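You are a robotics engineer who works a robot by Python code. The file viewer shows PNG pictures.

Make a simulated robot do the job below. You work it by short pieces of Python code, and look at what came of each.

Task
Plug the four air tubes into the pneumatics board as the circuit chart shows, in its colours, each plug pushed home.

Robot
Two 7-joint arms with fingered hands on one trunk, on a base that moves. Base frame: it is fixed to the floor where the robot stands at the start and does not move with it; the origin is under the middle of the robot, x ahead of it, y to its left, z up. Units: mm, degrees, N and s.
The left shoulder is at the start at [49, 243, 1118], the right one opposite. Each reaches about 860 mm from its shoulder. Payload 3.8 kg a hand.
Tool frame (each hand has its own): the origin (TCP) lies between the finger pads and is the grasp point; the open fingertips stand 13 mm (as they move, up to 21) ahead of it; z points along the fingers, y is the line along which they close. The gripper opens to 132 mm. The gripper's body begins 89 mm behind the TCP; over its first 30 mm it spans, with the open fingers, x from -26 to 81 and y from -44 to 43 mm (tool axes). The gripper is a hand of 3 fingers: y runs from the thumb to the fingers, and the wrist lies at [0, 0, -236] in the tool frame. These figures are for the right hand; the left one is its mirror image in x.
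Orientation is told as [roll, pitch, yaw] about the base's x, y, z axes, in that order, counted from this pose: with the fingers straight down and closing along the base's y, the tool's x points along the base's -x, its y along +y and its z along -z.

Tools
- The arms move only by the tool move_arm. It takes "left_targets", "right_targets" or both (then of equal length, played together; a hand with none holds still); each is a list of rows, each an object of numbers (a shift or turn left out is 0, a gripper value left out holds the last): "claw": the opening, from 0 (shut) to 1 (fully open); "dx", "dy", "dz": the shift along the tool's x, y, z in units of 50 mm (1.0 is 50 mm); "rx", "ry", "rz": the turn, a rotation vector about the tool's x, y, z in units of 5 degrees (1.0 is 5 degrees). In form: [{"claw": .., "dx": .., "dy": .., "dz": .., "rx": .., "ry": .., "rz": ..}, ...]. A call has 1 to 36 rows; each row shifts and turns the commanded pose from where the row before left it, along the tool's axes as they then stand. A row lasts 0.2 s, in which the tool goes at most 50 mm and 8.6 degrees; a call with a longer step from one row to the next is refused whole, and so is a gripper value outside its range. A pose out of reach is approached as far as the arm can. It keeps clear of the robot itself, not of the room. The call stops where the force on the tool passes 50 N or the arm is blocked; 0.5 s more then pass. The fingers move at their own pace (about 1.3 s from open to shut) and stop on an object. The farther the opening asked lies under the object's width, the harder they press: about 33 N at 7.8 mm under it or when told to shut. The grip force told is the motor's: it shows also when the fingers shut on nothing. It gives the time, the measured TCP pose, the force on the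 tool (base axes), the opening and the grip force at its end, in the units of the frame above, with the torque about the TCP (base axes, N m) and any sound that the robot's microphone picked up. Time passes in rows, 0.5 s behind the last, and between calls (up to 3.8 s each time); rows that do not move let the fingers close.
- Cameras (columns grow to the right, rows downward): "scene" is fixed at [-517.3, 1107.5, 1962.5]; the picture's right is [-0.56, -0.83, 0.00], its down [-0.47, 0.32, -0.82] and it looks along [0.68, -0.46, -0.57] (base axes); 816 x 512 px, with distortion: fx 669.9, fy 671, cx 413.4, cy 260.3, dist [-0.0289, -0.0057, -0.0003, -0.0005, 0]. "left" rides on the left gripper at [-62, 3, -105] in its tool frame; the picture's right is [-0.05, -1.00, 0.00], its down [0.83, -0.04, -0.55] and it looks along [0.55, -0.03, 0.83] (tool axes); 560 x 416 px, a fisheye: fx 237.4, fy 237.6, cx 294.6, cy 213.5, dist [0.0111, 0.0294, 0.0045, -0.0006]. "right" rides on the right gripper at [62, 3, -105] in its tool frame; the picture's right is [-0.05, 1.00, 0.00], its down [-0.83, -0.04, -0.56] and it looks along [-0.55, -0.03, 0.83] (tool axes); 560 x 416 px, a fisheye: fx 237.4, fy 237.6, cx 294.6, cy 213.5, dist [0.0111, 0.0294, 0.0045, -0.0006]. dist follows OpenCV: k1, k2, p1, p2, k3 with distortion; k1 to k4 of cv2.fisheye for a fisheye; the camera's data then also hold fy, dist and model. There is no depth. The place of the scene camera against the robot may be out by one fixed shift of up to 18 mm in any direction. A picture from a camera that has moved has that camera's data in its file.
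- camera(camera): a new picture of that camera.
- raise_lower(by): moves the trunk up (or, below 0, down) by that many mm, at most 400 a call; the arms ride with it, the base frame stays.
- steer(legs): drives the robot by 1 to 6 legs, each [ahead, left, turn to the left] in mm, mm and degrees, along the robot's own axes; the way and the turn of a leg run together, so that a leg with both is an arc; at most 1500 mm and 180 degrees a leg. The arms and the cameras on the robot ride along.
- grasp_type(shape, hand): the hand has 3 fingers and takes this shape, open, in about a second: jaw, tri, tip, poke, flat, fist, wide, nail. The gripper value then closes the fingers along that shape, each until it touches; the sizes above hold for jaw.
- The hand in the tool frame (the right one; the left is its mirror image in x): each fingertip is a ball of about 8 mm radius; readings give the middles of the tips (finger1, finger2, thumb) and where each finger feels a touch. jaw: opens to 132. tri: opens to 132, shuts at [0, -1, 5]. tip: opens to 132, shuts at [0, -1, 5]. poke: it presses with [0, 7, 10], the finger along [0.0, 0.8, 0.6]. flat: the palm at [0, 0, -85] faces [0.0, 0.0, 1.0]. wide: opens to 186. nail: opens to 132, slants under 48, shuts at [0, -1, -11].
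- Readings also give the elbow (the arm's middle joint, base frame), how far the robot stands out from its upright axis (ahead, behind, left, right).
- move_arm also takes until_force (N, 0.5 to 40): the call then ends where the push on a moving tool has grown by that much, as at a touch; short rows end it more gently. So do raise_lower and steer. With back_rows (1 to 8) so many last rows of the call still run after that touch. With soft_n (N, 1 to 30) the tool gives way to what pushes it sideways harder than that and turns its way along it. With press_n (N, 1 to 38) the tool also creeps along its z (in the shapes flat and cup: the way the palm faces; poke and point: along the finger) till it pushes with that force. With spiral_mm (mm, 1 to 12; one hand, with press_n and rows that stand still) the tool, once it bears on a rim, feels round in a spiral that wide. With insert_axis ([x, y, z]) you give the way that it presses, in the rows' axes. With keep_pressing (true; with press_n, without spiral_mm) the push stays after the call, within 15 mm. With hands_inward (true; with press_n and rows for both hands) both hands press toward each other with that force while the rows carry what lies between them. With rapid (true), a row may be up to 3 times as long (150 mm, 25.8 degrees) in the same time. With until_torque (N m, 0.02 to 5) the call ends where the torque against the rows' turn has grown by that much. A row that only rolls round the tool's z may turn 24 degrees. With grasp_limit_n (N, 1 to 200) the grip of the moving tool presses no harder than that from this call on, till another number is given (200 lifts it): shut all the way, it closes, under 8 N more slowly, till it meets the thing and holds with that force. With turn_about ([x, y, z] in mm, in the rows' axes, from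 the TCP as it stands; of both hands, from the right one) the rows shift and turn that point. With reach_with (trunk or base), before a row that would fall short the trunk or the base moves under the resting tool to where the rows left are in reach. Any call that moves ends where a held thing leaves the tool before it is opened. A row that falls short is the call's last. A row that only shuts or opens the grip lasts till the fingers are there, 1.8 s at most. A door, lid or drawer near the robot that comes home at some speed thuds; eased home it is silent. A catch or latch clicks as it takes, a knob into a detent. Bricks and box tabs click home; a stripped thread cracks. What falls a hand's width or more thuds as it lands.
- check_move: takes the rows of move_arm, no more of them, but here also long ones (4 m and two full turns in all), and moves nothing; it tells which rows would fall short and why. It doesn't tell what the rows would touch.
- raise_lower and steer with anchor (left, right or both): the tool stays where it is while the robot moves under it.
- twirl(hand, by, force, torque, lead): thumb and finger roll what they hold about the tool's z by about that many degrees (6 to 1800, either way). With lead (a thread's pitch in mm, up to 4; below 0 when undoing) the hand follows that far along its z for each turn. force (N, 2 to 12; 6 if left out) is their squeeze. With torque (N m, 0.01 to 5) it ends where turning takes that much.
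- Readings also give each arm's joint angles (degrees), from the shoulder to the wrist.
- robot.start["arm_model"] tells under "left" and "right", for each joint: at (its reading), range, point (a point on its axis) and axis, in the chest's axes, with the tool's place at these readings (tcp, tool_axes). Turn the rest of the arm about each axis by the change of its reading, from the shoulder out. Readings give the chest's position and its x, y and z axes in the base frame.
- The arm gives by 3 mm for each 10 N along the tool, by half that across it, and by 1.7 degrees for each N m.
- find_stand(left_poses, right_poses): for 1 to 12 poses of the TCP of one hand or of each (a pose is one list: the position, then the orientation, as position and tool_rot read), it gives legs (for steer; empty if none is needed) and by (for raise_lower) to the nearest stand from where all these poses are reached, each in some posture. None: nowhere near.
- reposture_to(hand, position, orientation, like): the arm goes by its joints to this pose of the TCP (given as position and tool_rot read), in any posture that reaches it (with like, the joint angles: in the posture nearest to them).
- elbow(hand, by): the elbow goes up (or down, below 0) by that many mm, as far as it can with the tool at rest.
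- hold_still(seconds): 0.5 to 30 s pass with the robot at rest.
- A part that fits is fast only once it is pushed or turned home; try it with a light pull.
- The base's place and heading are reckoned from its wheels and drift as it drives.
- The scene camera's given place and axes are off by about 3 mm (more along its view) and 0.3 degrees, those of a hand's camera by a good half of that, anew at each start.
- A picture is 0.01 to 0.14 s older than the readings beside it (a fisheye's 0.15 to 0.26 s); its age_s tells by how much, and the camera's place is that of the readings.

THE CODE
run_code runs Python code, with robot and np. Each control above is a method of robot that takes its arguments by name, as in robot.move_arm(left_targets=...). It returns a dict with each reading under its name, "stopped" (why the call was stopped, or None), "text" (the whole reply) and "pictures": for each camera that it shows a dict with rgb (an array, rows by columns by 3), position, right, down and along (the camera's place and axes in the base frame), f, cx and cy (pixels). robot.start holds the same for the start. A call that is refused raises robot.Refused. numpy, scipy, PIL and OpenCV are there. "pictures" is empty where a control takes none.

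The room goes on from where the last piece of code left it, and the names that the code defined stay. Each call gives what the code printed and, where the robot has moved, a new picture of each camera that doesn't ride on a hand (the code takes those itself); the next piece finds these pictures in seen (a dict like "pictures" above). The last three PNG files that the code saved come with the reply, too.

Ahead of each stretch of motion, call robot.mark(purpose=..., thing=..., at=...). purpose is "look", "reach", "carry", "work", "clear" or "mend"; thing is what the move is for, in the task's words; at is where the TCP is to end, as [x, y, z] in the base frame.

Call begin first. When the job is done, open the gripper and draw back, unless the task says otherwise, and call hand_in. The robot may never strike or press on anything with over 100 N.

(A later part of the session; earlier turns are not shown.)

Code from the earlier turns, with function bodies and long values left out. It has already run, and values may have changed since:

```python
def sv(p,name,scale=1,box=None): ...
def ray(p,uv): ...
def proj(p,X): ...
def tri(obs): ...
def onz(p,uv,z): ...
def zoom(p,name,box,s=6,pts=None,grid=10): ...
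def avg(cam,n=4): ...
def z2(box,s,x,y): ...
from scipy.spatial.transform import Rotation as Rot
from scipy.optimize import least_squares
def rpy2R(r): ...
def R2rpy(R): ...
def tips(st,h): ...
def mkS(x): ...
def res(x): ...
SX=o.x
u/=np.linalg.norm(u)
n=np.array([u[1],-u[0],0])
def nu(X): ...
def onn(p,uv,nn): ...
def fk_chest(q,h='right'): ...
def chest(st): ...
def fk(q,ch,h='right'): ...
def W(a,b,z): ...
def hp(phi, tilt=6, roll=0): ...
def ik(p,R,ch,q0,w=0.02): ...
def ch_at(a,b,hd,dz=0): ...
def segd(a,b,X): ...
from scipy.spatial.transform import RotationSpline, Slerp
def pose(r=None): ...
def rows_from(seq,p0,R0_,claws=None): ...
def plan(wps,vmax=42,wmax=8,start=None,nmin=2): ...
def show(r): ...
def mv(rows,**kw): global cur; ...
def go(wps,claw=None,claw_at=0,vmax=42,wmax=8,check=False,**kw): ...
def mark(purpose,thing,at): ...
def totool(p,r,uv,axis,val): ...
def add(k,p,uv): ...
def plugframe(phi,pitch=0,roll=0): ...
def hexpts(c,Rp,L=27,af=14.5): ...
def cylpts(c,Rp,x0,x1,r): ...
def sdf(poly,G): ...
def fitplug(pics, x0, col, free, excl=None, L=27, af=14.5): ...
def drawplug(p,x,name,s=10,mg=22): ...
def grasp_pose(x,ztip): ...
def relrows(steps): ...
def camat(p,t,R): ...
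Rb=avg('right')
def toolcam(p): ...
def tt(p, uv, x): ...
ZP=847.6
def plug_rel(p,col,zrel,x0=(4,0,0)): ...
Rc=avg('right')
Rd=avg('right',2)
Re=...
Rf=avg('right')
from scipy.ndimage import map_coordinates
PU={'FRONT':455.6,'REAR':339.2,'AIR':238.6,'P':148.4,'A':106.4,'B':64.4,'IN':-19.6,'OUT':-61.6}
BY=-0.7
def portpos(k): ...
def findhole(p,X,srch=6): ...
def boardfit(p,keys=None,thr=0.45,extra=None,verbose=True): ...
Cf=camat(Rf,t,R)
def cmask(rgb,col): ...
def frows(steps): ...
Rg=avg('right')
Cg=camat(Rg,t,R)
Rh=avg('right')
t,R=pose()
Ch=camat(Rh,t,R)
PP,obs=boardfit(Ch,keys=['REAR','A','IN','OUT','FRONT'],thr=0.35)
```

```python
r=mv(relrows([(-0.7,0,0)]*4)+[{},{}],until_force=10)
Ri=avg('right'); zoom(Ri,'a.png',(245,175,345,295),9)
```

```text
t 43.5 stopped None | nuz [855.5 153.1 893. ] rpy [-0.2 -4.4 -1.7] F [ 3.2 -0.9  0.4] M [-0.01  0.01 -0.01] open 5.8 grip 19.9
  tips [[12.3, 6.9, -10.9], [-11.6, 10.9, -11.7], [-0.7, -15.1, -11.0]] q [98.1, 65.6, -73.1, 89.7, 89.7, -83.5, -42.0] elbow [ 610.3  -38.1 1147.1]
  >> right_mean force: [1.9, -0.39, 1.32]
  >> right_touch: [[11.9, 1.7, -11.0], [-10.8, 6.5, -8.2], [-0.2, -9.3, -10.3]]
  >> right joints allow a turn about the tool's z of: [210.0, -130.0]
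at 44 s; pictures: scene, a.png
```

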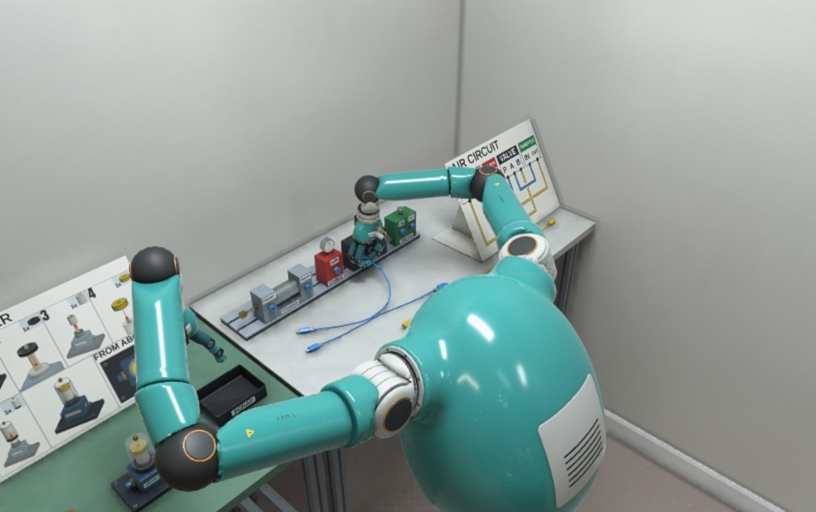

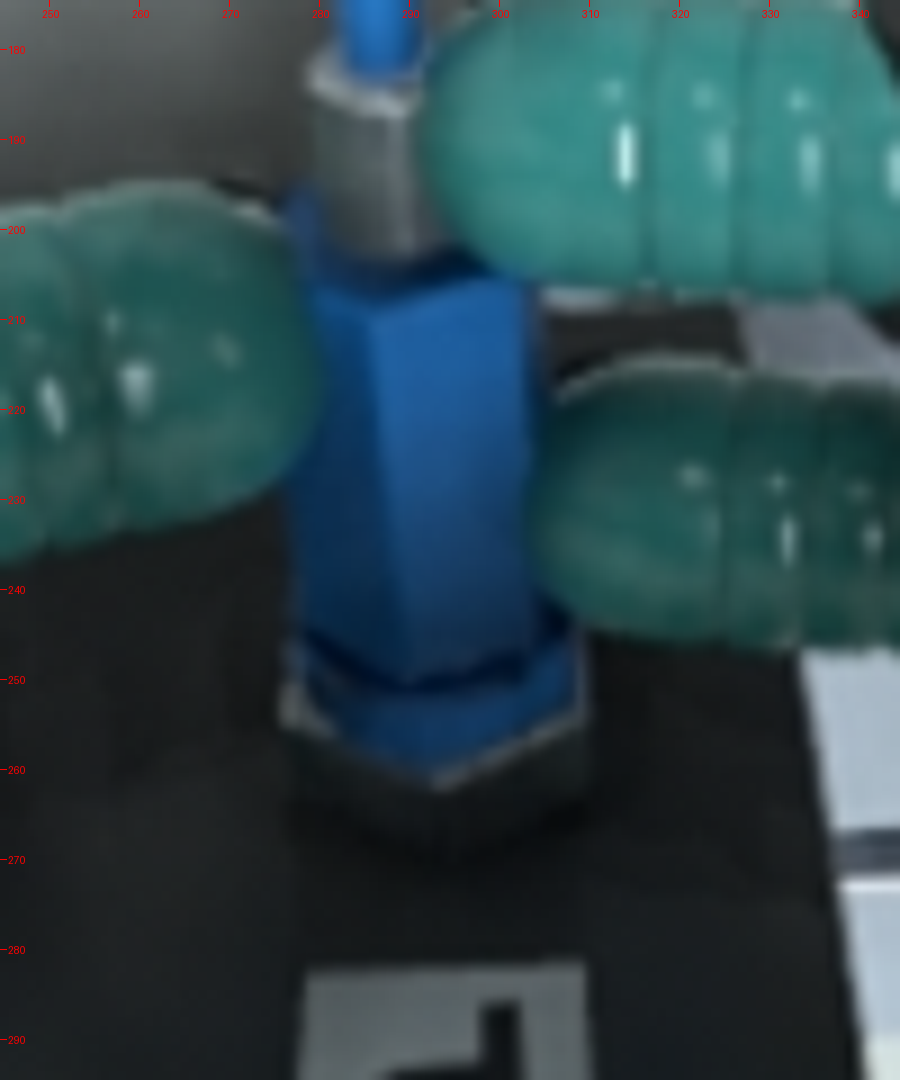

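```python
def scene():
    p=avg('scene',5); q=mkS(SX); q['rgb']=p['rgb']; q['position']=q['position']+W(-1.5,-3.5,0); return q
Sc=scene(); zoom(Sc,'a.png',(280,250,460,370),7)
xs,e=fitplug([Sc],tuple(nu(onz(Sc,(304,331),ZP)))+(70,),'blue',[0,1,3]); print(xs.round(1),e)
xs2,e=fitplug([Sc],tuple(nu(onz(Sc,(313,348),ZP)))+(100,),'blue',[0,1,3]); print(xs2.round(1),e)
```

```text
[805.9 417.8 847.6  50.9   0.    0.   27.   14.5] 0.20950870763695756
[744.3 443.4 847.6  79.8   0.    0.   27.   14.5] 0.12966380996641014
at 44 s; pictures: a.png
```

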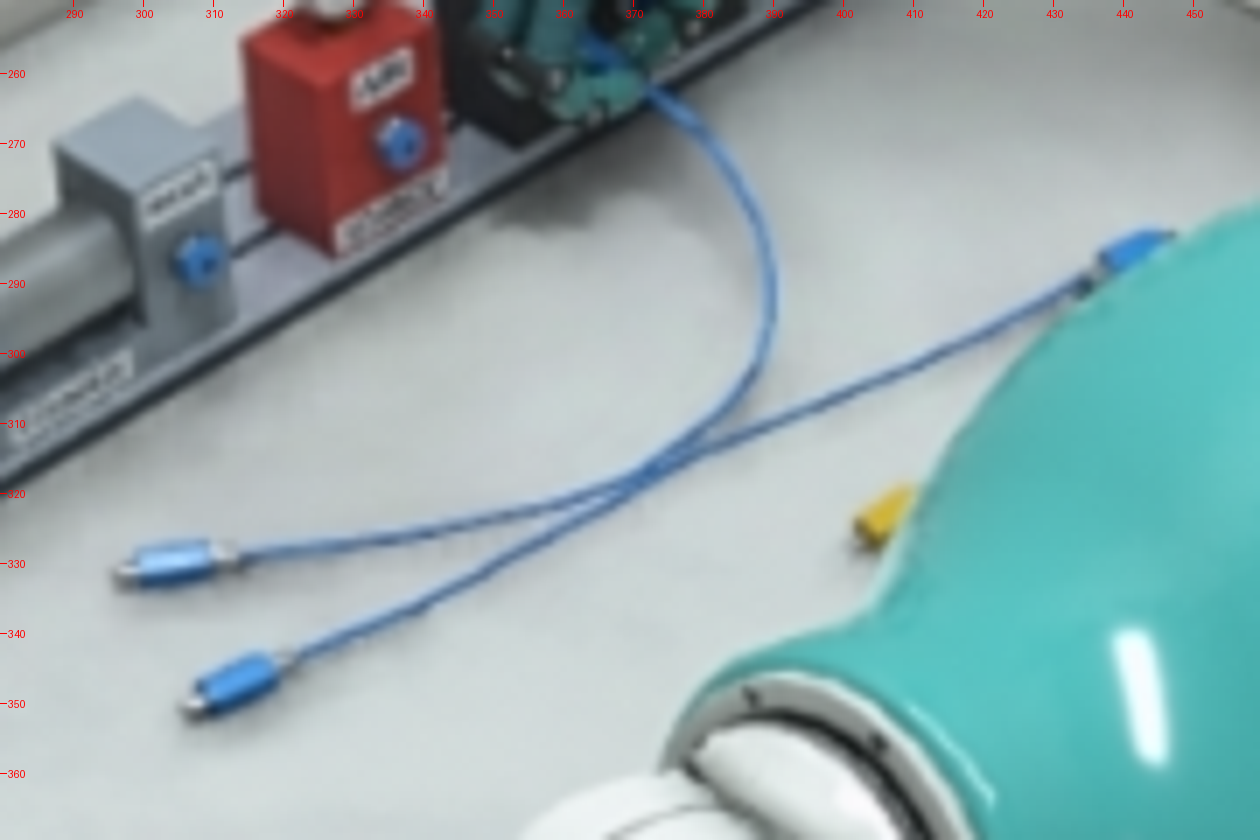

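```python
def hover_pose(x,z,back=6.5):
    R=hp(x[3],0,0); c=W(x[0],x[1],z)-plugframe(x[3])[:,0]*back+plugframe(x[3])[:,1]*1.0
    return c,R
p,R=pose()
mark('clear','blue air tube',W(840,160,922))
r=mv([dict(claw=0.2)],grasp_limit_n=200)
hpos,hR=hover_pose(xs,866)
mark('reach','blue air tube, left plug',hpos-W(0,0,29))
go([(p+W(-5,0,20),R),(W(822,215,925),hp(12,0)),(W(803,375,895),hp(45,0)),(hpos,hR)],None,vmax=40)
Ra=avg('right'); sv(Ra,'r.png',2)
x=plug_rel(Ra,'blue',ZP-pose()[0][2],(6,0,0)); drawplug(toolcam(Ra),x,'a.png',8)
```

```text
t 44.6 stopped None | nuz [855.4 153.4 892.1] rpy [-0.4 -4.4 -1.7] F [ 0.3  0.1 -0.1] M [0.04 0.   0.02] open 26.7 grip 0.0
  tips [[12.1, 20.6, -11.6], [-12.2, 21.9, -11.2], [-0.3, -23.0, -12.0]] q [98.0, 65.6, -73.1, 89.9, 89.7, -83.5, -41.9] elbow [ 607.1  -37.1 1145.9]
  >> right_mean force: [1.43, 0.09, 0.26]
  >> right joints allow a turn about the tool's z of: [210.0, -130.0]
t 47.0 stopped None | nuz [799.9 412.9 866.2] rpy [ 0.3  0.  51. ] F [ 1.5  0.3 -0.3] M [ 0.01 -0.    0.02] open 27.1 grip 0.0
  tips [[12.1, 20.6, -11.6], [-12.2, 21.9, -11.2], [-0.3, -23.0, -12.0]] q [105.3, 31.6, -75.2, 80.8, 88.5, -87.2, -69.4] elbow [ 679.6  140.2 1116.9]
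  >> right joints allow a turn about the tool's z of: [240.0, -100.0]
plug rel [-2.94866e+04  1.18990e+03 -1.86000e+01 -2.20000e+00  0.00000e+00
  0.00000e+00  5.90733e+04  5.70000e+00] 0.289
at 47 s; pictures: scene, r.png
```

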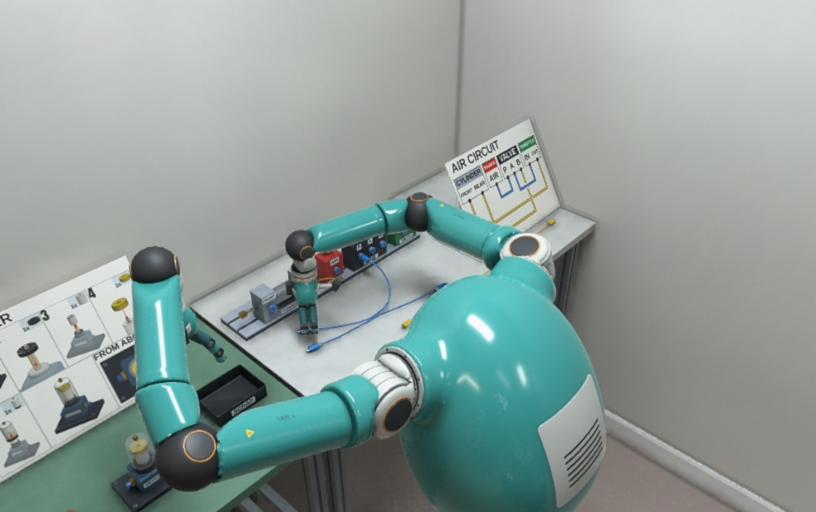

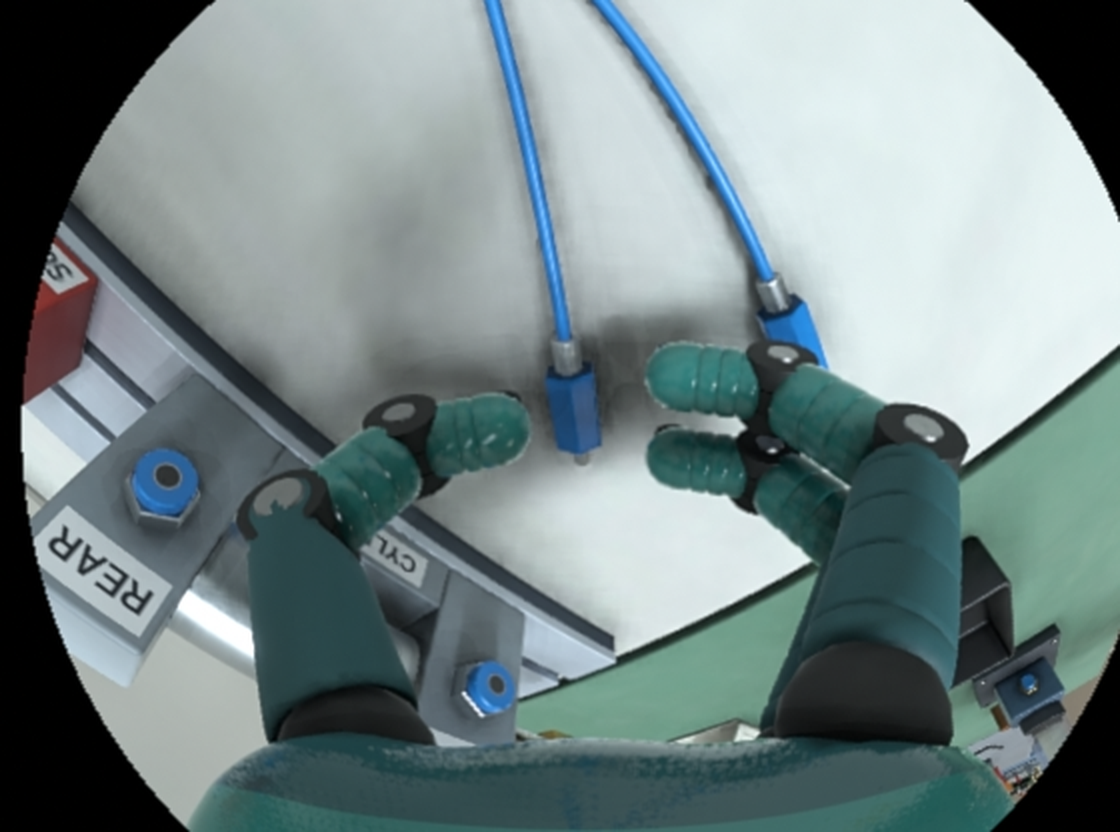

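```python
def coarse(p,col,x0,rng=20,phis=(0,)):
    m=cmask(p['rgb'],col); best=None
    ins=np.array([[a,b,3] for a in(-10,-5,0,5,10) for b in(-5,0,5)]); outs=np.array([[a,b,0] for a in(-10,-5,0,5,10) for b in(-11,11)]+[[24,-4,0],[24,4,0],[-21,6,0],[-21,-6,0]])
    for ph in phis:
        Rp=plugframe(x0[3]+ph)
        for i in np.arange(-rng,rng+.1,2):
            for j in np.arange(-rng,rng+.1,2):
                c=W(x0[0]+i,x0[1]+j,x0[2]); A=proj(p,c+ins@Rp.T); B=proj(p,c+outs@Rp.T)
                s=map_coordinates(m,[A[:,1],A[:,0]],order=1).mean()-map_coordinates(m,[B[:,1],B[:,0]],order=1).mean()
                if best is None or s>best[0]: best=(s,x0[0]+i,x0[1]+j,x0[2],x0[3]+ph)
    return best[1:]
def plug_rel(p,col,zrel,x0=(6,0,0),rng=16):
    T=toolcam(p); c=coarse(T,col,(x0[0],x0[1],zrel,x0[2]),rng,(-12,0,12))
    x,e=fitplug([T],c,col,[0,1,3],L=24.3,af=14.5); print('plug rel',x[:4].round(1),round(e,3)); return x
x=plug_rel(Ra,'blue',ZP-pose()[0][2]); drawplug(toolcam(Ra),x,'a.png',8)
for p_,z in((Rb,ZP-867.2),(Rc,10),(Rd,10),(Re,10.3)): plug_rel(p_,'blue',z)
```

```text
plug rel [ 12.7  -4.5 -18.6   2.3] 0.128
plug rel [  2.2   0.3 -19.6  -0.1] 0.068
plug rel [ 3.7 -1.3 10.   0.7] 0.116
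plug rel [ 7.9 -1.  10.   4.5] 0.236
plug rel [ 7.3 -1.2 10.3  1. ] 0.161
at 47 s; pictures: a.png
```

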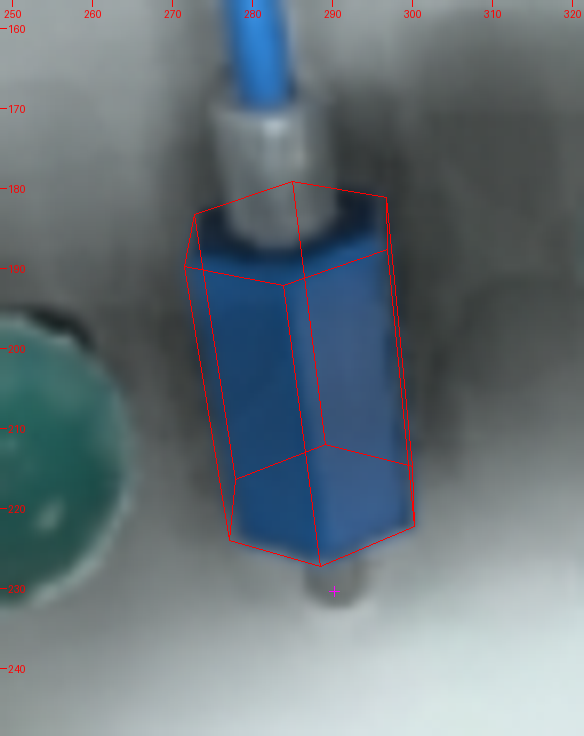

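```python
def heading(): 
    _,R=pose(); f=-R[:,0]; return np.degrees(np.arctan2(f@u,f@n))
def lower(x,col,back=6.8,z=840.5,lat=-1.0):
    p,R=pose(); tgt=p+R@np.array([-(x[0]-back),x[1]-lat,0]); tgt[2]=z
    mid=tgt.copy(); mid[2]=z+0.5*(p[2]-z); mid[:2]=p[:2]+0.85*(tgt[:2]-p[:2]); Rn=hp(heading()+x[3],0,0)
    go([(mid,Rn),(tgt,Rn)],None,vmax=10)
    global Rc
    Rc=avg('right'); zoom(Rc,'a.png',(185,130,415,270),5); return plug_rel(Rc,col,ZP-pose()[0][2],(back,lat,0),8)
x=lower(x,'blue')
```

```text
t 48.2 stopped None | nuz [805.9 415.2 840.4] rpy [-0.2  0.2 53.2] F [-0.2 -0.1 -0.6] M [0.02 0.   0.  ] open 27.1 grip 0.0
  tips [[12.1, 20.6, -11.6], [-12.2, 21.9, -11.2], [-0.3, -23.0, -12.0]] q [103.7, 29.7, -77.4, 77.7, 86.9, -84.6, -73.1] elbow [ 679.   145.7 1104.2]
  >> right joints allow a turn about the tool's z of: [240.0, -90.0]
plug rel [ 7.4 -0.3  7.2  0.7] 0.107
at 48 s; pictures: scene, a.png
```

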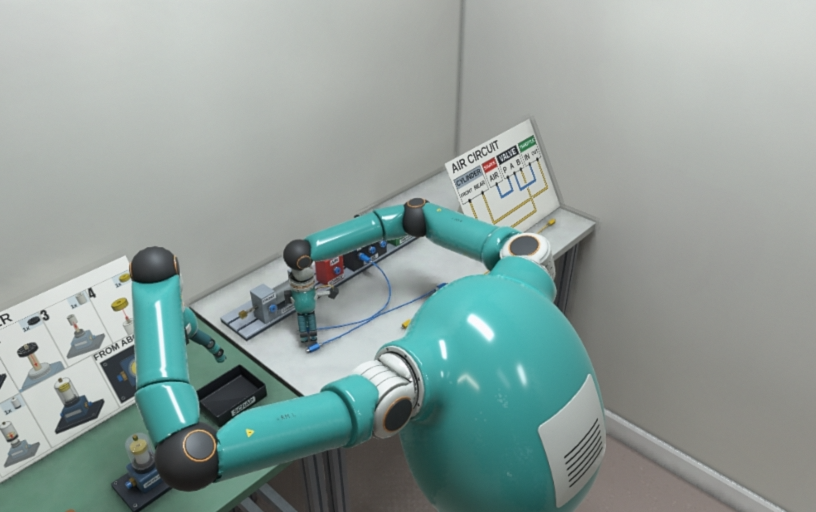

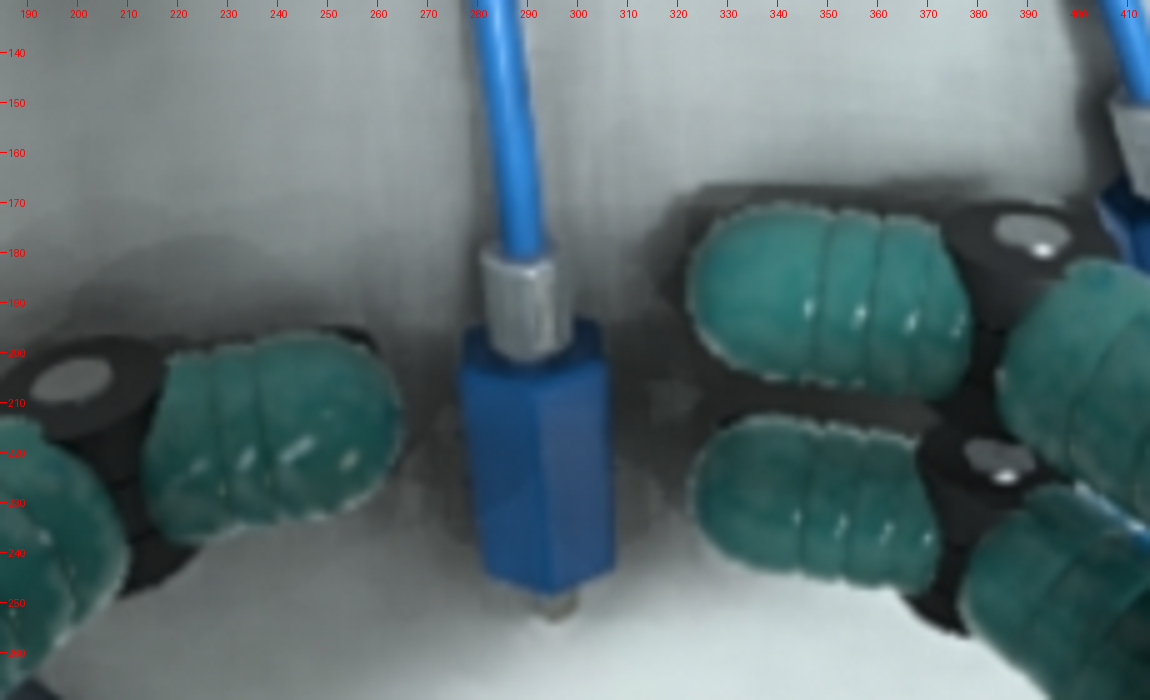

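```python
def pinch(col,corr=(0,0)):
    r=mv([dict(dx=-corr[0]/50,dy=corr[1]/50)]+[{}]*4+[dict(claw=0.0)]+[{}]*6,press_n=3,grasp_limit_n=5)
    global Rd
    Rd=avg('right',2); zoom(Rd,'a.png',(185,130,415,270),5); return r
r=pinch('blue',(0.5,0.5))
```

```text
t 50.9 stopped None | nuz [807.  416.5 836.8] rpy [-0.2  0.1 53.2] F [0.4 0.  2.1] M [0.02 0.02 0.  ] open 10.5 grip 4.9
  tips [[11.2, 10.3, -10.3], [-11.9, 13.1, -11.0], [0.0, -15.4, -12.1]] q [103.4, 29.4, -77.5, 77.4, 86.6, -84.3, -73.3] elbow [ 676.   148.6 1104.8]
  >> right_mean force: [-0.1, -0.08, 2.29]
  >> right_touch: [[12.2, 5.0, -9.3], [-11.6, 8.2, -7.9], [-1.4, -9.2, -10.6]]
  >> right joints allow a turn about the tool's z of: [260.0, -90.0]
at 51 s; pictures: scene, a.png
```

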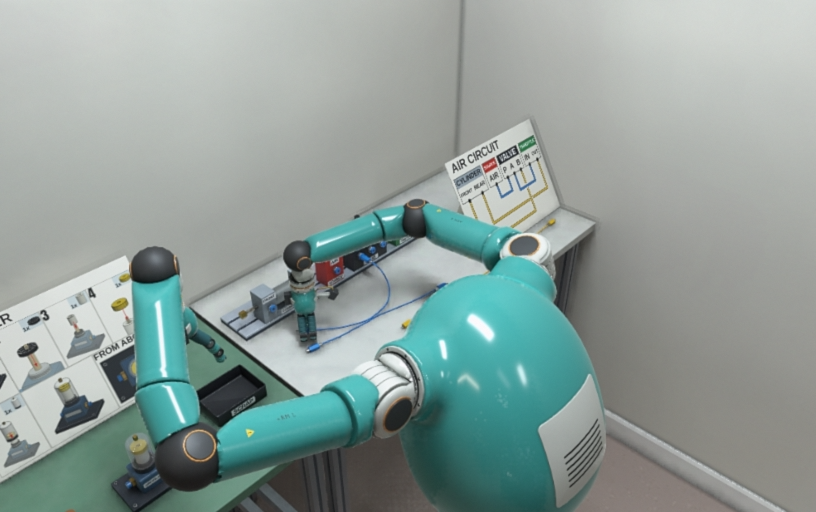

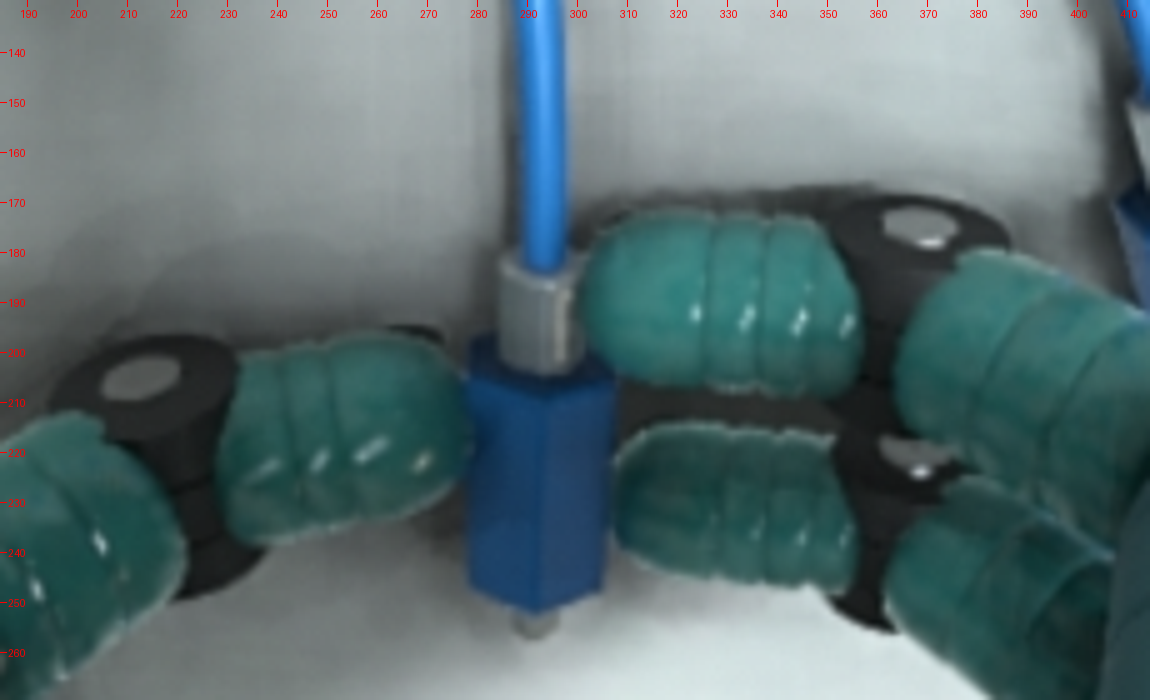

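```python
def lift():
    r=mv(relrows([(0,0,4),(0,0,8),(0,0,8)]))
    assert r['stopped'] is None and r['right_opening']>4, 'lost'
def pre_pose(k,roll=0,gap=8,off=(-1,2.5,0.8)):
    R=hp(BY,0,roll); tip=portpos(k)+W(*off)-plugframe(BY)[:,0]*gap
    return tip-R@np.array([-29,-1.0,-10.3]),R
def look(k,col,box=(245,175,345,295)):
    global Rg,PP
    Rg=avg('right'); t,R=pose(); C=camat(Rg,t,R)
    PP,obs=boardfit(C,thr=0.35); rel=R.T@(PP[k]-t)*[-1,1,-1]; print(k,'rel',rel.round(1))
    T=toolcam(Rg); ax=[proj(T,W(s,-1,10.3)) for s in(-16,-6,20,29)]
    zoom(Rg,'a.png',box,9,ax+([obs[k]] if k in obs else [])); sv(Rg,'r.png',2); return rel
pp,pR=pre_pose('AIR'); mark('carry','blue air tube, left plug',pp)
lift()
go([(W(803,350,882),hp(35,0)),(W(812,258,891),hp(5,0)),(pp,pR)],None,vmax=32,grasp_limit_n=20)
rel=look('AIR','blue')
```

```text
t 51.9 stopped None | nuz [805.7 415.1 855.2] rpy [-0.2  0.1 53.2] F [-0.1 -0.5  0.4] M [0.   0.02 0.02] open 10.4 grip 4.6
  tips [[11.2, 10.3, -10.3], [-11.9, 13.1, -11.0], [0.0, -15.4, -12.1]] q [104.7, 30.3, -76.3, 78.5, 87.6, -86.1, -72.8] elbow [ 674.8  144.6 1112.8]
  >> right_touch: [[11.7, 5.0, -9.9], [-10.7, 6.9, -10.0], [-0.9, -9.1, -9.7]]
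  >> right joints allow a turn about the tool's z of: [240.0, -90.0]
t 54.3 stopped None | nuz [842.2 241.6 891.7] rpy [-0.1 -0.2 -0.7] F [-0.1 -0.2  0.3] M [-0.01  0.   -0.05] open 7.5 grip 20.1
  tips [[12.7, 9.0, -12.0], [-12.9, 12.6, -10.5], [-0.1, -13.8, -11.9]] q [100.6, 53.9, -72.2, 86.5, 90.9, -88.5, -34.8] elbow [ 643.4   14.  1135.4]
  >> right_touch: [[12.4, 3.6, -8.7], [-11.4, 6.7, -9.9], [-0.4, -8.0, -10.2]]
  >> right joints allow a turn about the tool's z of: [200.0, -130.0]
holes {'AIR': [295.5, 262.3], 'A': [110.1, 259.7], 'B': [75.1, 257.4]} 
 shift [-2.13  2.36  1.7  -0.02 -0.   -0.01] res px [-0.   0.  -0.1 -0.   0.1  0. ]
AIR rel [33.8 -0.3 10.9]
at 54 s; pictures: scene, a.png, r.png
```

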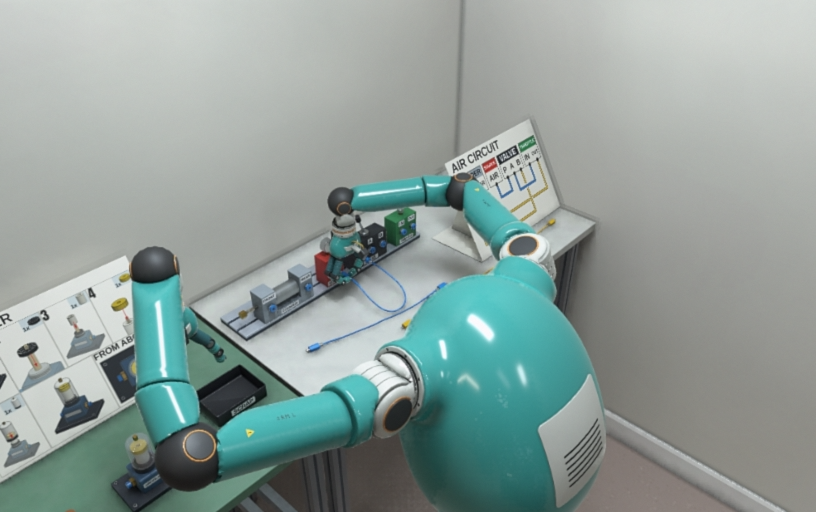

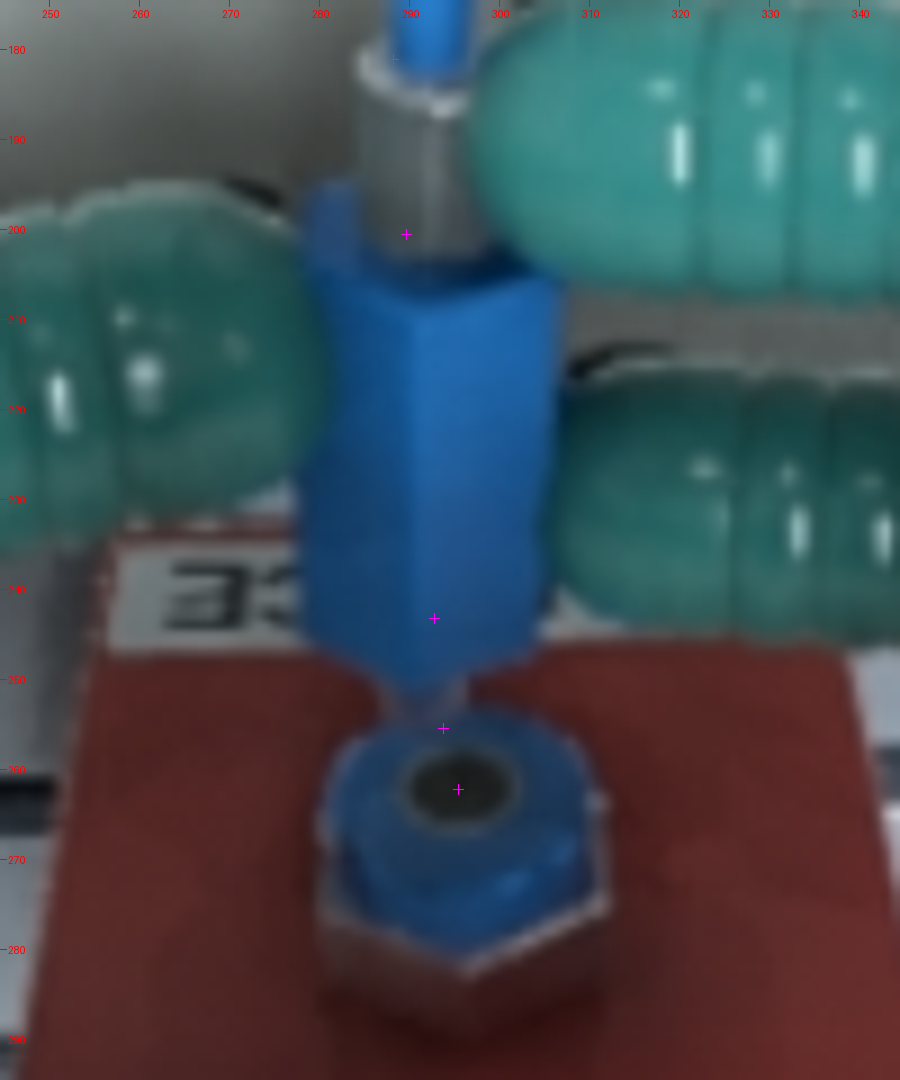

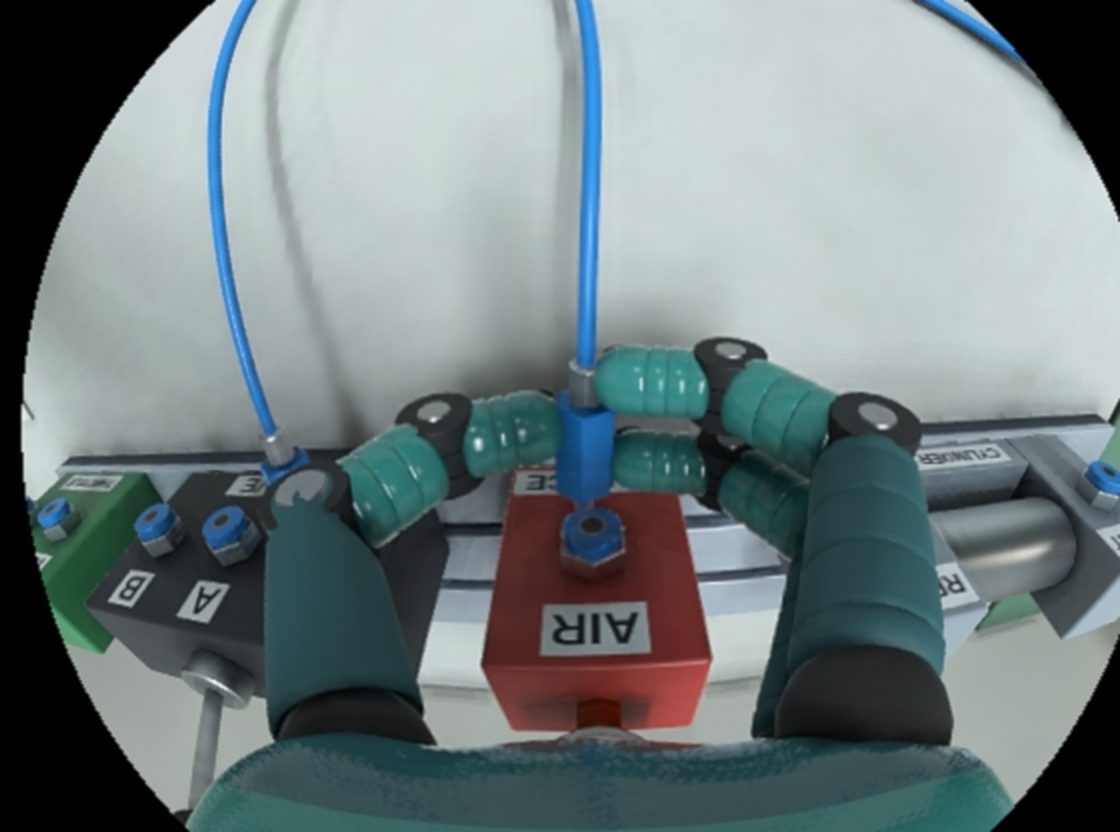

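```python
def align(tip,hole,yaw=0,gap=2.5,pitch=0):
    # tip, hole in (forward,left,up) of the hand
    p,R=pose(); s=np.array([-1,1,-1.]); tipT=np.array(tip)*s; H=p+R@(np.array(hole)*s)
    Rn=R@Rot.from_rotvec(np.radians([0,0,-yaw])).as_matrix()@Rot.from_rotvec(np.radians([0,pitch,0])).as_matrix()
    pn=H-plugframe(BY)[:,0]*gap-Rn@tipT
    seq=[((p+pn)/2,Slerp([0,1],Rot.from_matrix([R,Rn]))(0.5).as_matrix()),(pn,Rn)]
    mv(rows_from(seq,p,R)); return Rn.T@plugframe(BY)[:,0]
def push(ax,force=14):
    r=mv([{}]*6,press_n=force,spiral_mm=3,insert_axis=[float(a) for a in ax])
    global Rh
    Rh=avg('right'); zoom(Rh,'b.png',(245,175,345,295),9); return r
def pull(d=4.0):
    r=mv(relrows([(-d/4,0,0)]*4)+[{},{}],until_force=12)
    global Ri
    Ri=avg('right'); zoom(Ri,'c.png',(245,175,345,295),9); return r
mark('work','blue air tube, plug into AIR',W(857,242,892))
ax=align((29,-2.3,10.3),rel,3.5)
rel=look('AIR','blue')
r=push(ax)
if 'snap' in r['text']: pull()
```

```text
t 54.9 stopped None | nuz [843.8 242.9 893.3] rpy [-0.3 -0.1  2.7] F [-0.3  0.7 -0.3] M [ 0.    0.   -0.01] open 7.5 grip 20.2
  tips [[12.7, 9.0, -12.0], [-12.9, 12.6, -10.5], [-0.1, -13.8, -11.9]] q [100.6, 53.6, -72.1, 85.8, 90.8, -88.6, -38.5] elbow [ 646.8   20.8 1133.4]
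  >> right_touch: [[12.4, 3.7, -10.1], [-11.2, 6.9, -9.1], [0.2, -8.8, -10.1]]
  >> right joints allow a turn about the tool's z of: [210.0, -130.0]
holes {'AIR': [291.6, 260.6], 'A': [104.6, 251.6], 'B': [68.9, 248.1]} 
 shift [-0.12  3.29  1.76 -0.29 -0.08  0.35] res px [-0.1  0.4  0.1 -0.2 -0.1 -0.3]
AIR rel [34.1 -2.6  9.4]
t 72.3 stopped None | nuz [853.6 242.9 895. ] rpy [-0.1 -4.4  1.6] F [-2.1 -3.3 -4.7] M [ 0.03  0.13 -0.11] open 4.8 grip 20.4
  tips [[11.1, 9.4, -11.0], [-11.9, 11.1, -10.8], [-0.5, -12.8, -12.1]] q [99.4, 54.3, -70.2, 88.2, 86.5, -87.2, -35.8] elbow [ 642.2   14.9 1131.8]
  >> right_mean force: [-5.02, -2.03, 0.16]
  >> right_touch: [[11.0, 2.7, -7.7], [-8.7, 4.7, -5.9], [-2.4, -7.9, -6.1]]
  >> right joints allow a turn about the tool's z of: [210.0, -130.0]
  >> the right tool went since the first touch: [3.9, 0.7, 2.2]
at 72 s; pictures: scene, a.png, r.png, b.png
```

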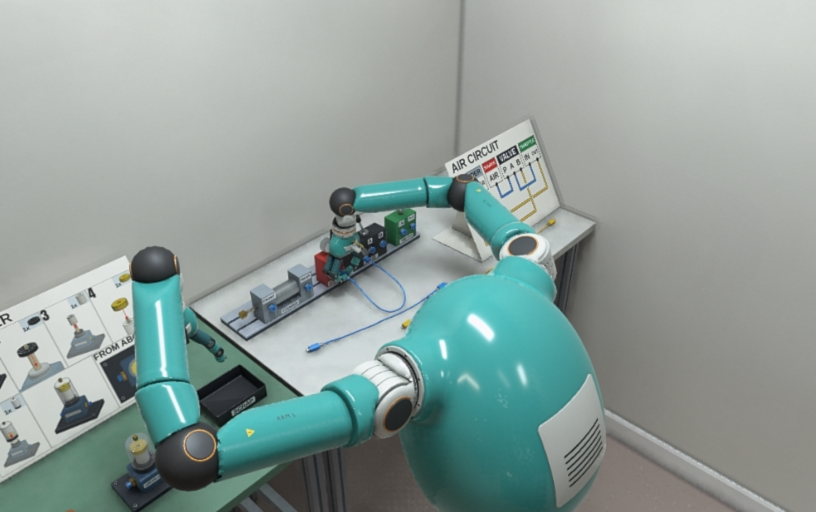

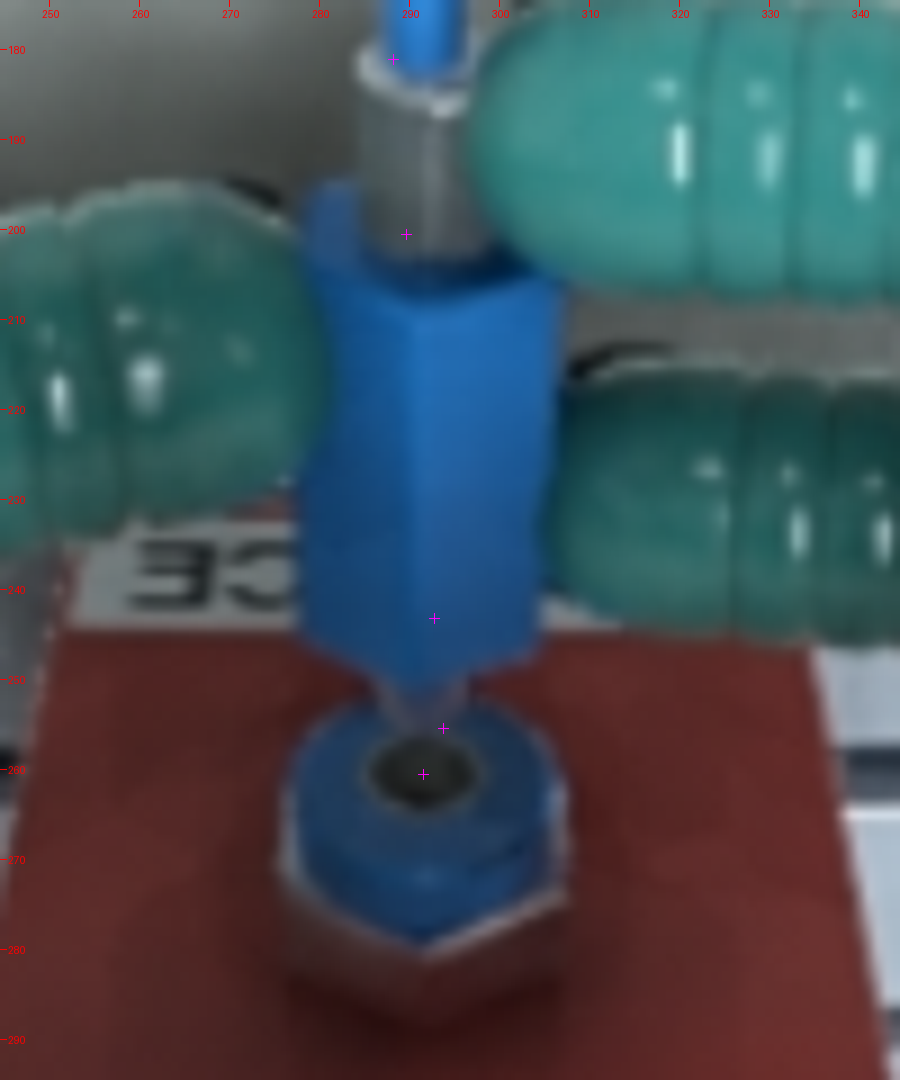

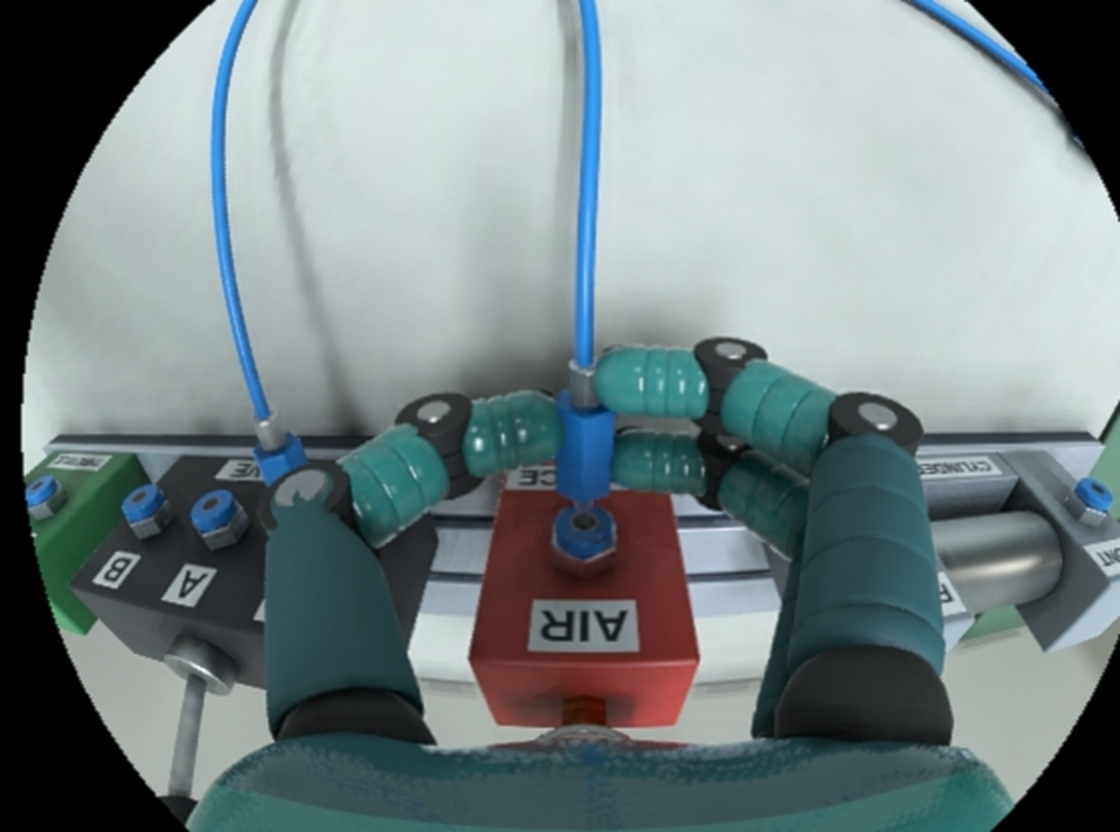

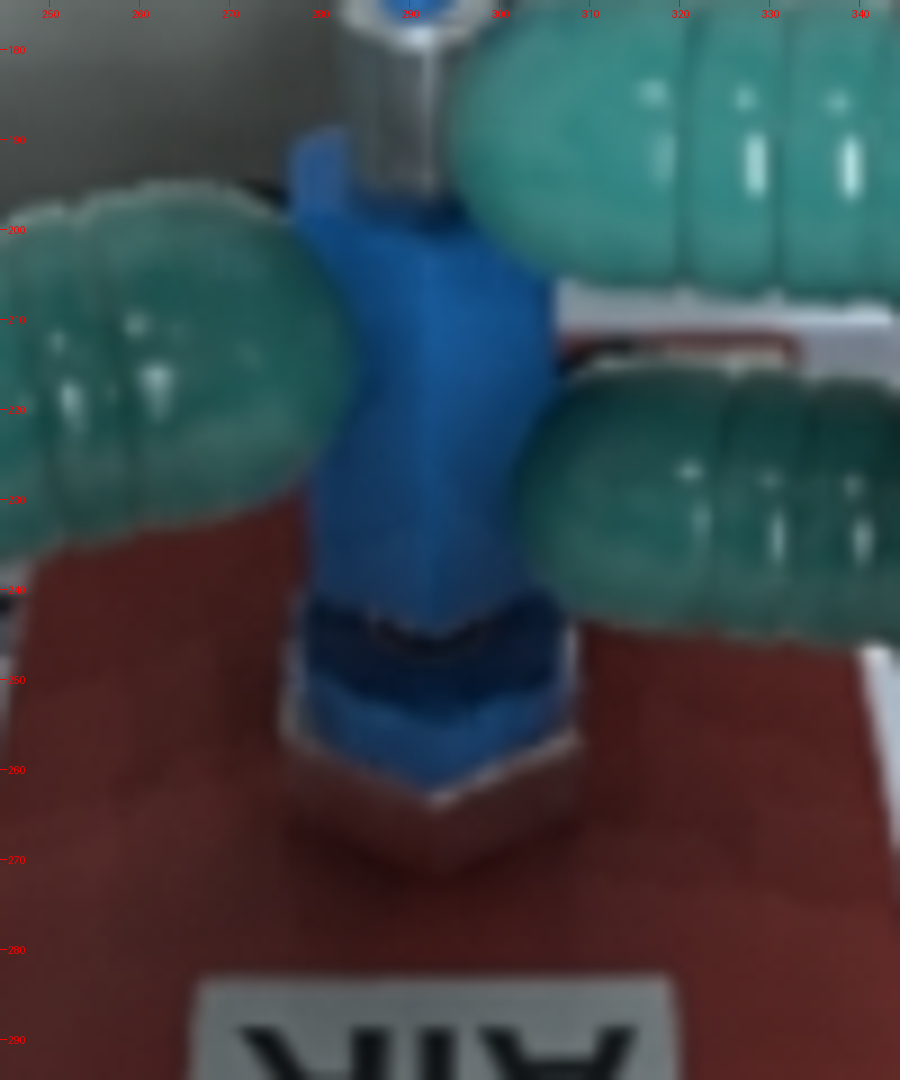

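```python
t,R=pose(); C=camat(Rh,t,R)
PP,obs=boardfit(C,keys=['A','B','IN','FRONT','REAR'],thr=0.25); print((R.T@(PP['AIR']-t)*[-1,1,-1]).round(1), nu(PP['AIR']-t))
zoom(Rh,'a.png',(20,130,560,330),2,list(obs.values())+[proj(C,PP['AIR'])])
zoom(Rh,'b.png',(245,120,345,295),6,[proj(C,PP['AIR']-plugframe(BY)[:,0]*s) for s in(0,4,17,30,40)])
Sc=scene(); zoom(Sc,'c.png',(315,240,385,310),13)
```

```text
holes {'A': [101.7, 238.4], 'B': [65.9, 236.6]} 
 shift [-1.06  1.95  1.08 -0.03 -0.01 -0.03] res px [-0.2 -0.   0.3  0. ]
[23.8 -3.2  5.3] [23.4 -2.5  7.1]
at 72 s; pictures: a.png, b.png, c.png
```

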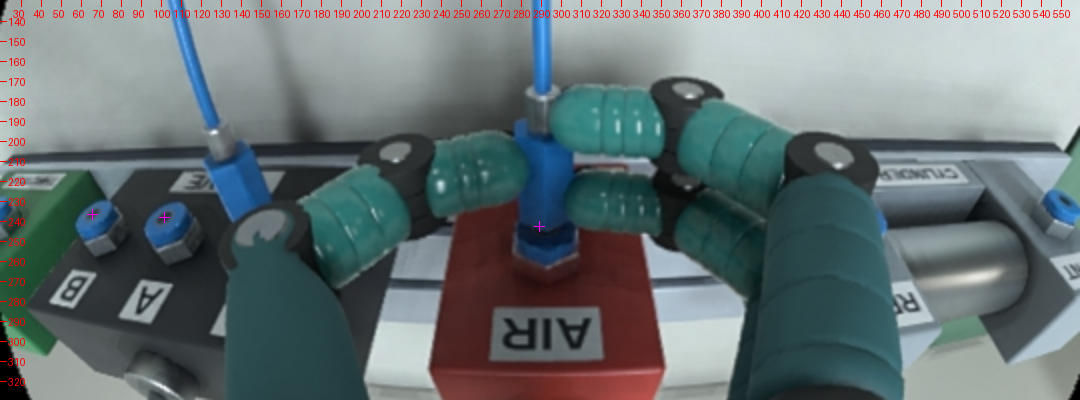

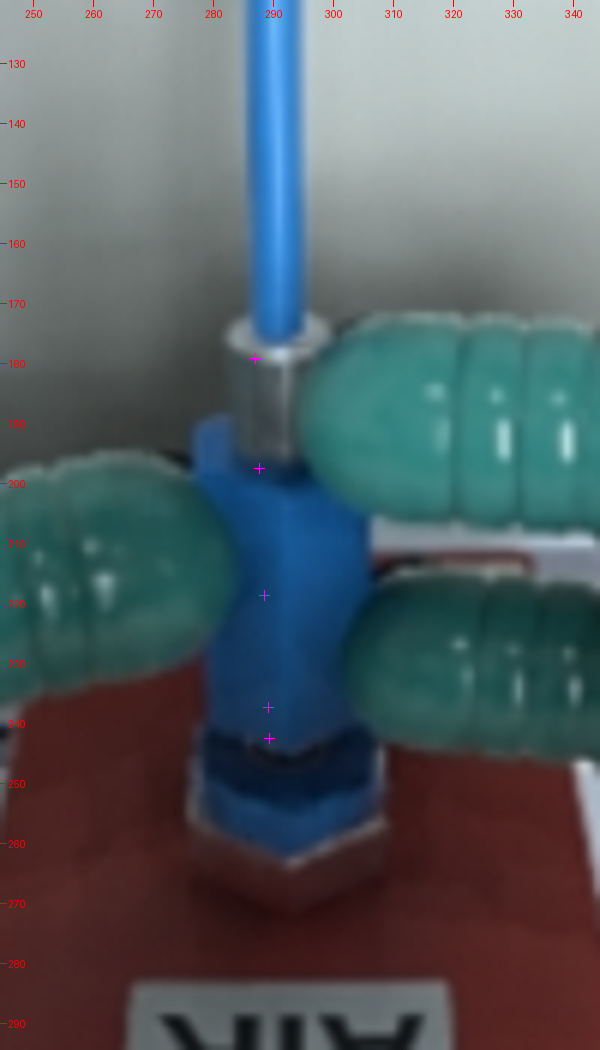

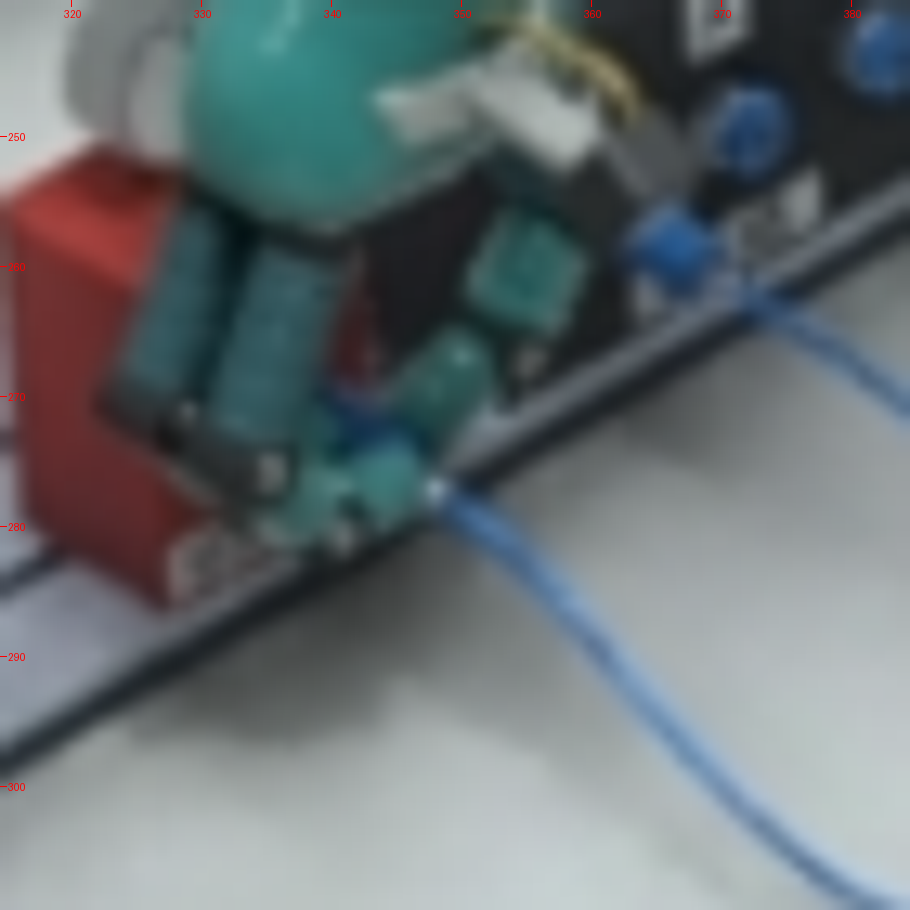

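```python
r=mv(relrows([(0.3,-0.4,-0.8),(0.5,-0.2,-0.7)]+[(1.0,0,0)]*11),until_force=14)
Rh=avg('right'); zoom(Rh,'b.png',(245,160,345,280),9)
```

```text
t 74.8 stopped stopped in row 10 (right hand): the force on the tool changed by as much as was asked; the commanded pose now lies on the row's line, as far along as the tool got | nuz [854.4 243.4 892.8] rpy [-0.2 -4.2  1.6] F [-5.4 -2.7 -0.9] M [-0.   -0.01 -0.08] open 4.9 grip 19.5
  tips [[11.1, 9.4, -11.0], [-11.9, 11.1, -10.8], [-0.5, -12.8, -12.1]] q [99.3, 53.9, -70.2, 87.5, 86.5, -87.4, -36.2] elbow [ 643.5   14.5 1127.6]
  >> right_touch: [[11.5, 3.7, -6.9], [-9.1, 4.9, -6.3], [-3.6, -8.2, -6.3]]
  >> right joints allow a turn about the tool's z of: [210.0, -130.0]
  >> stopped in row 10 (right hand): the force on the tool changed by as much as was asked; the commanded pose now lies on the row's line, as far along as the tool got
at 75 s; pictures: scene, b.png
```

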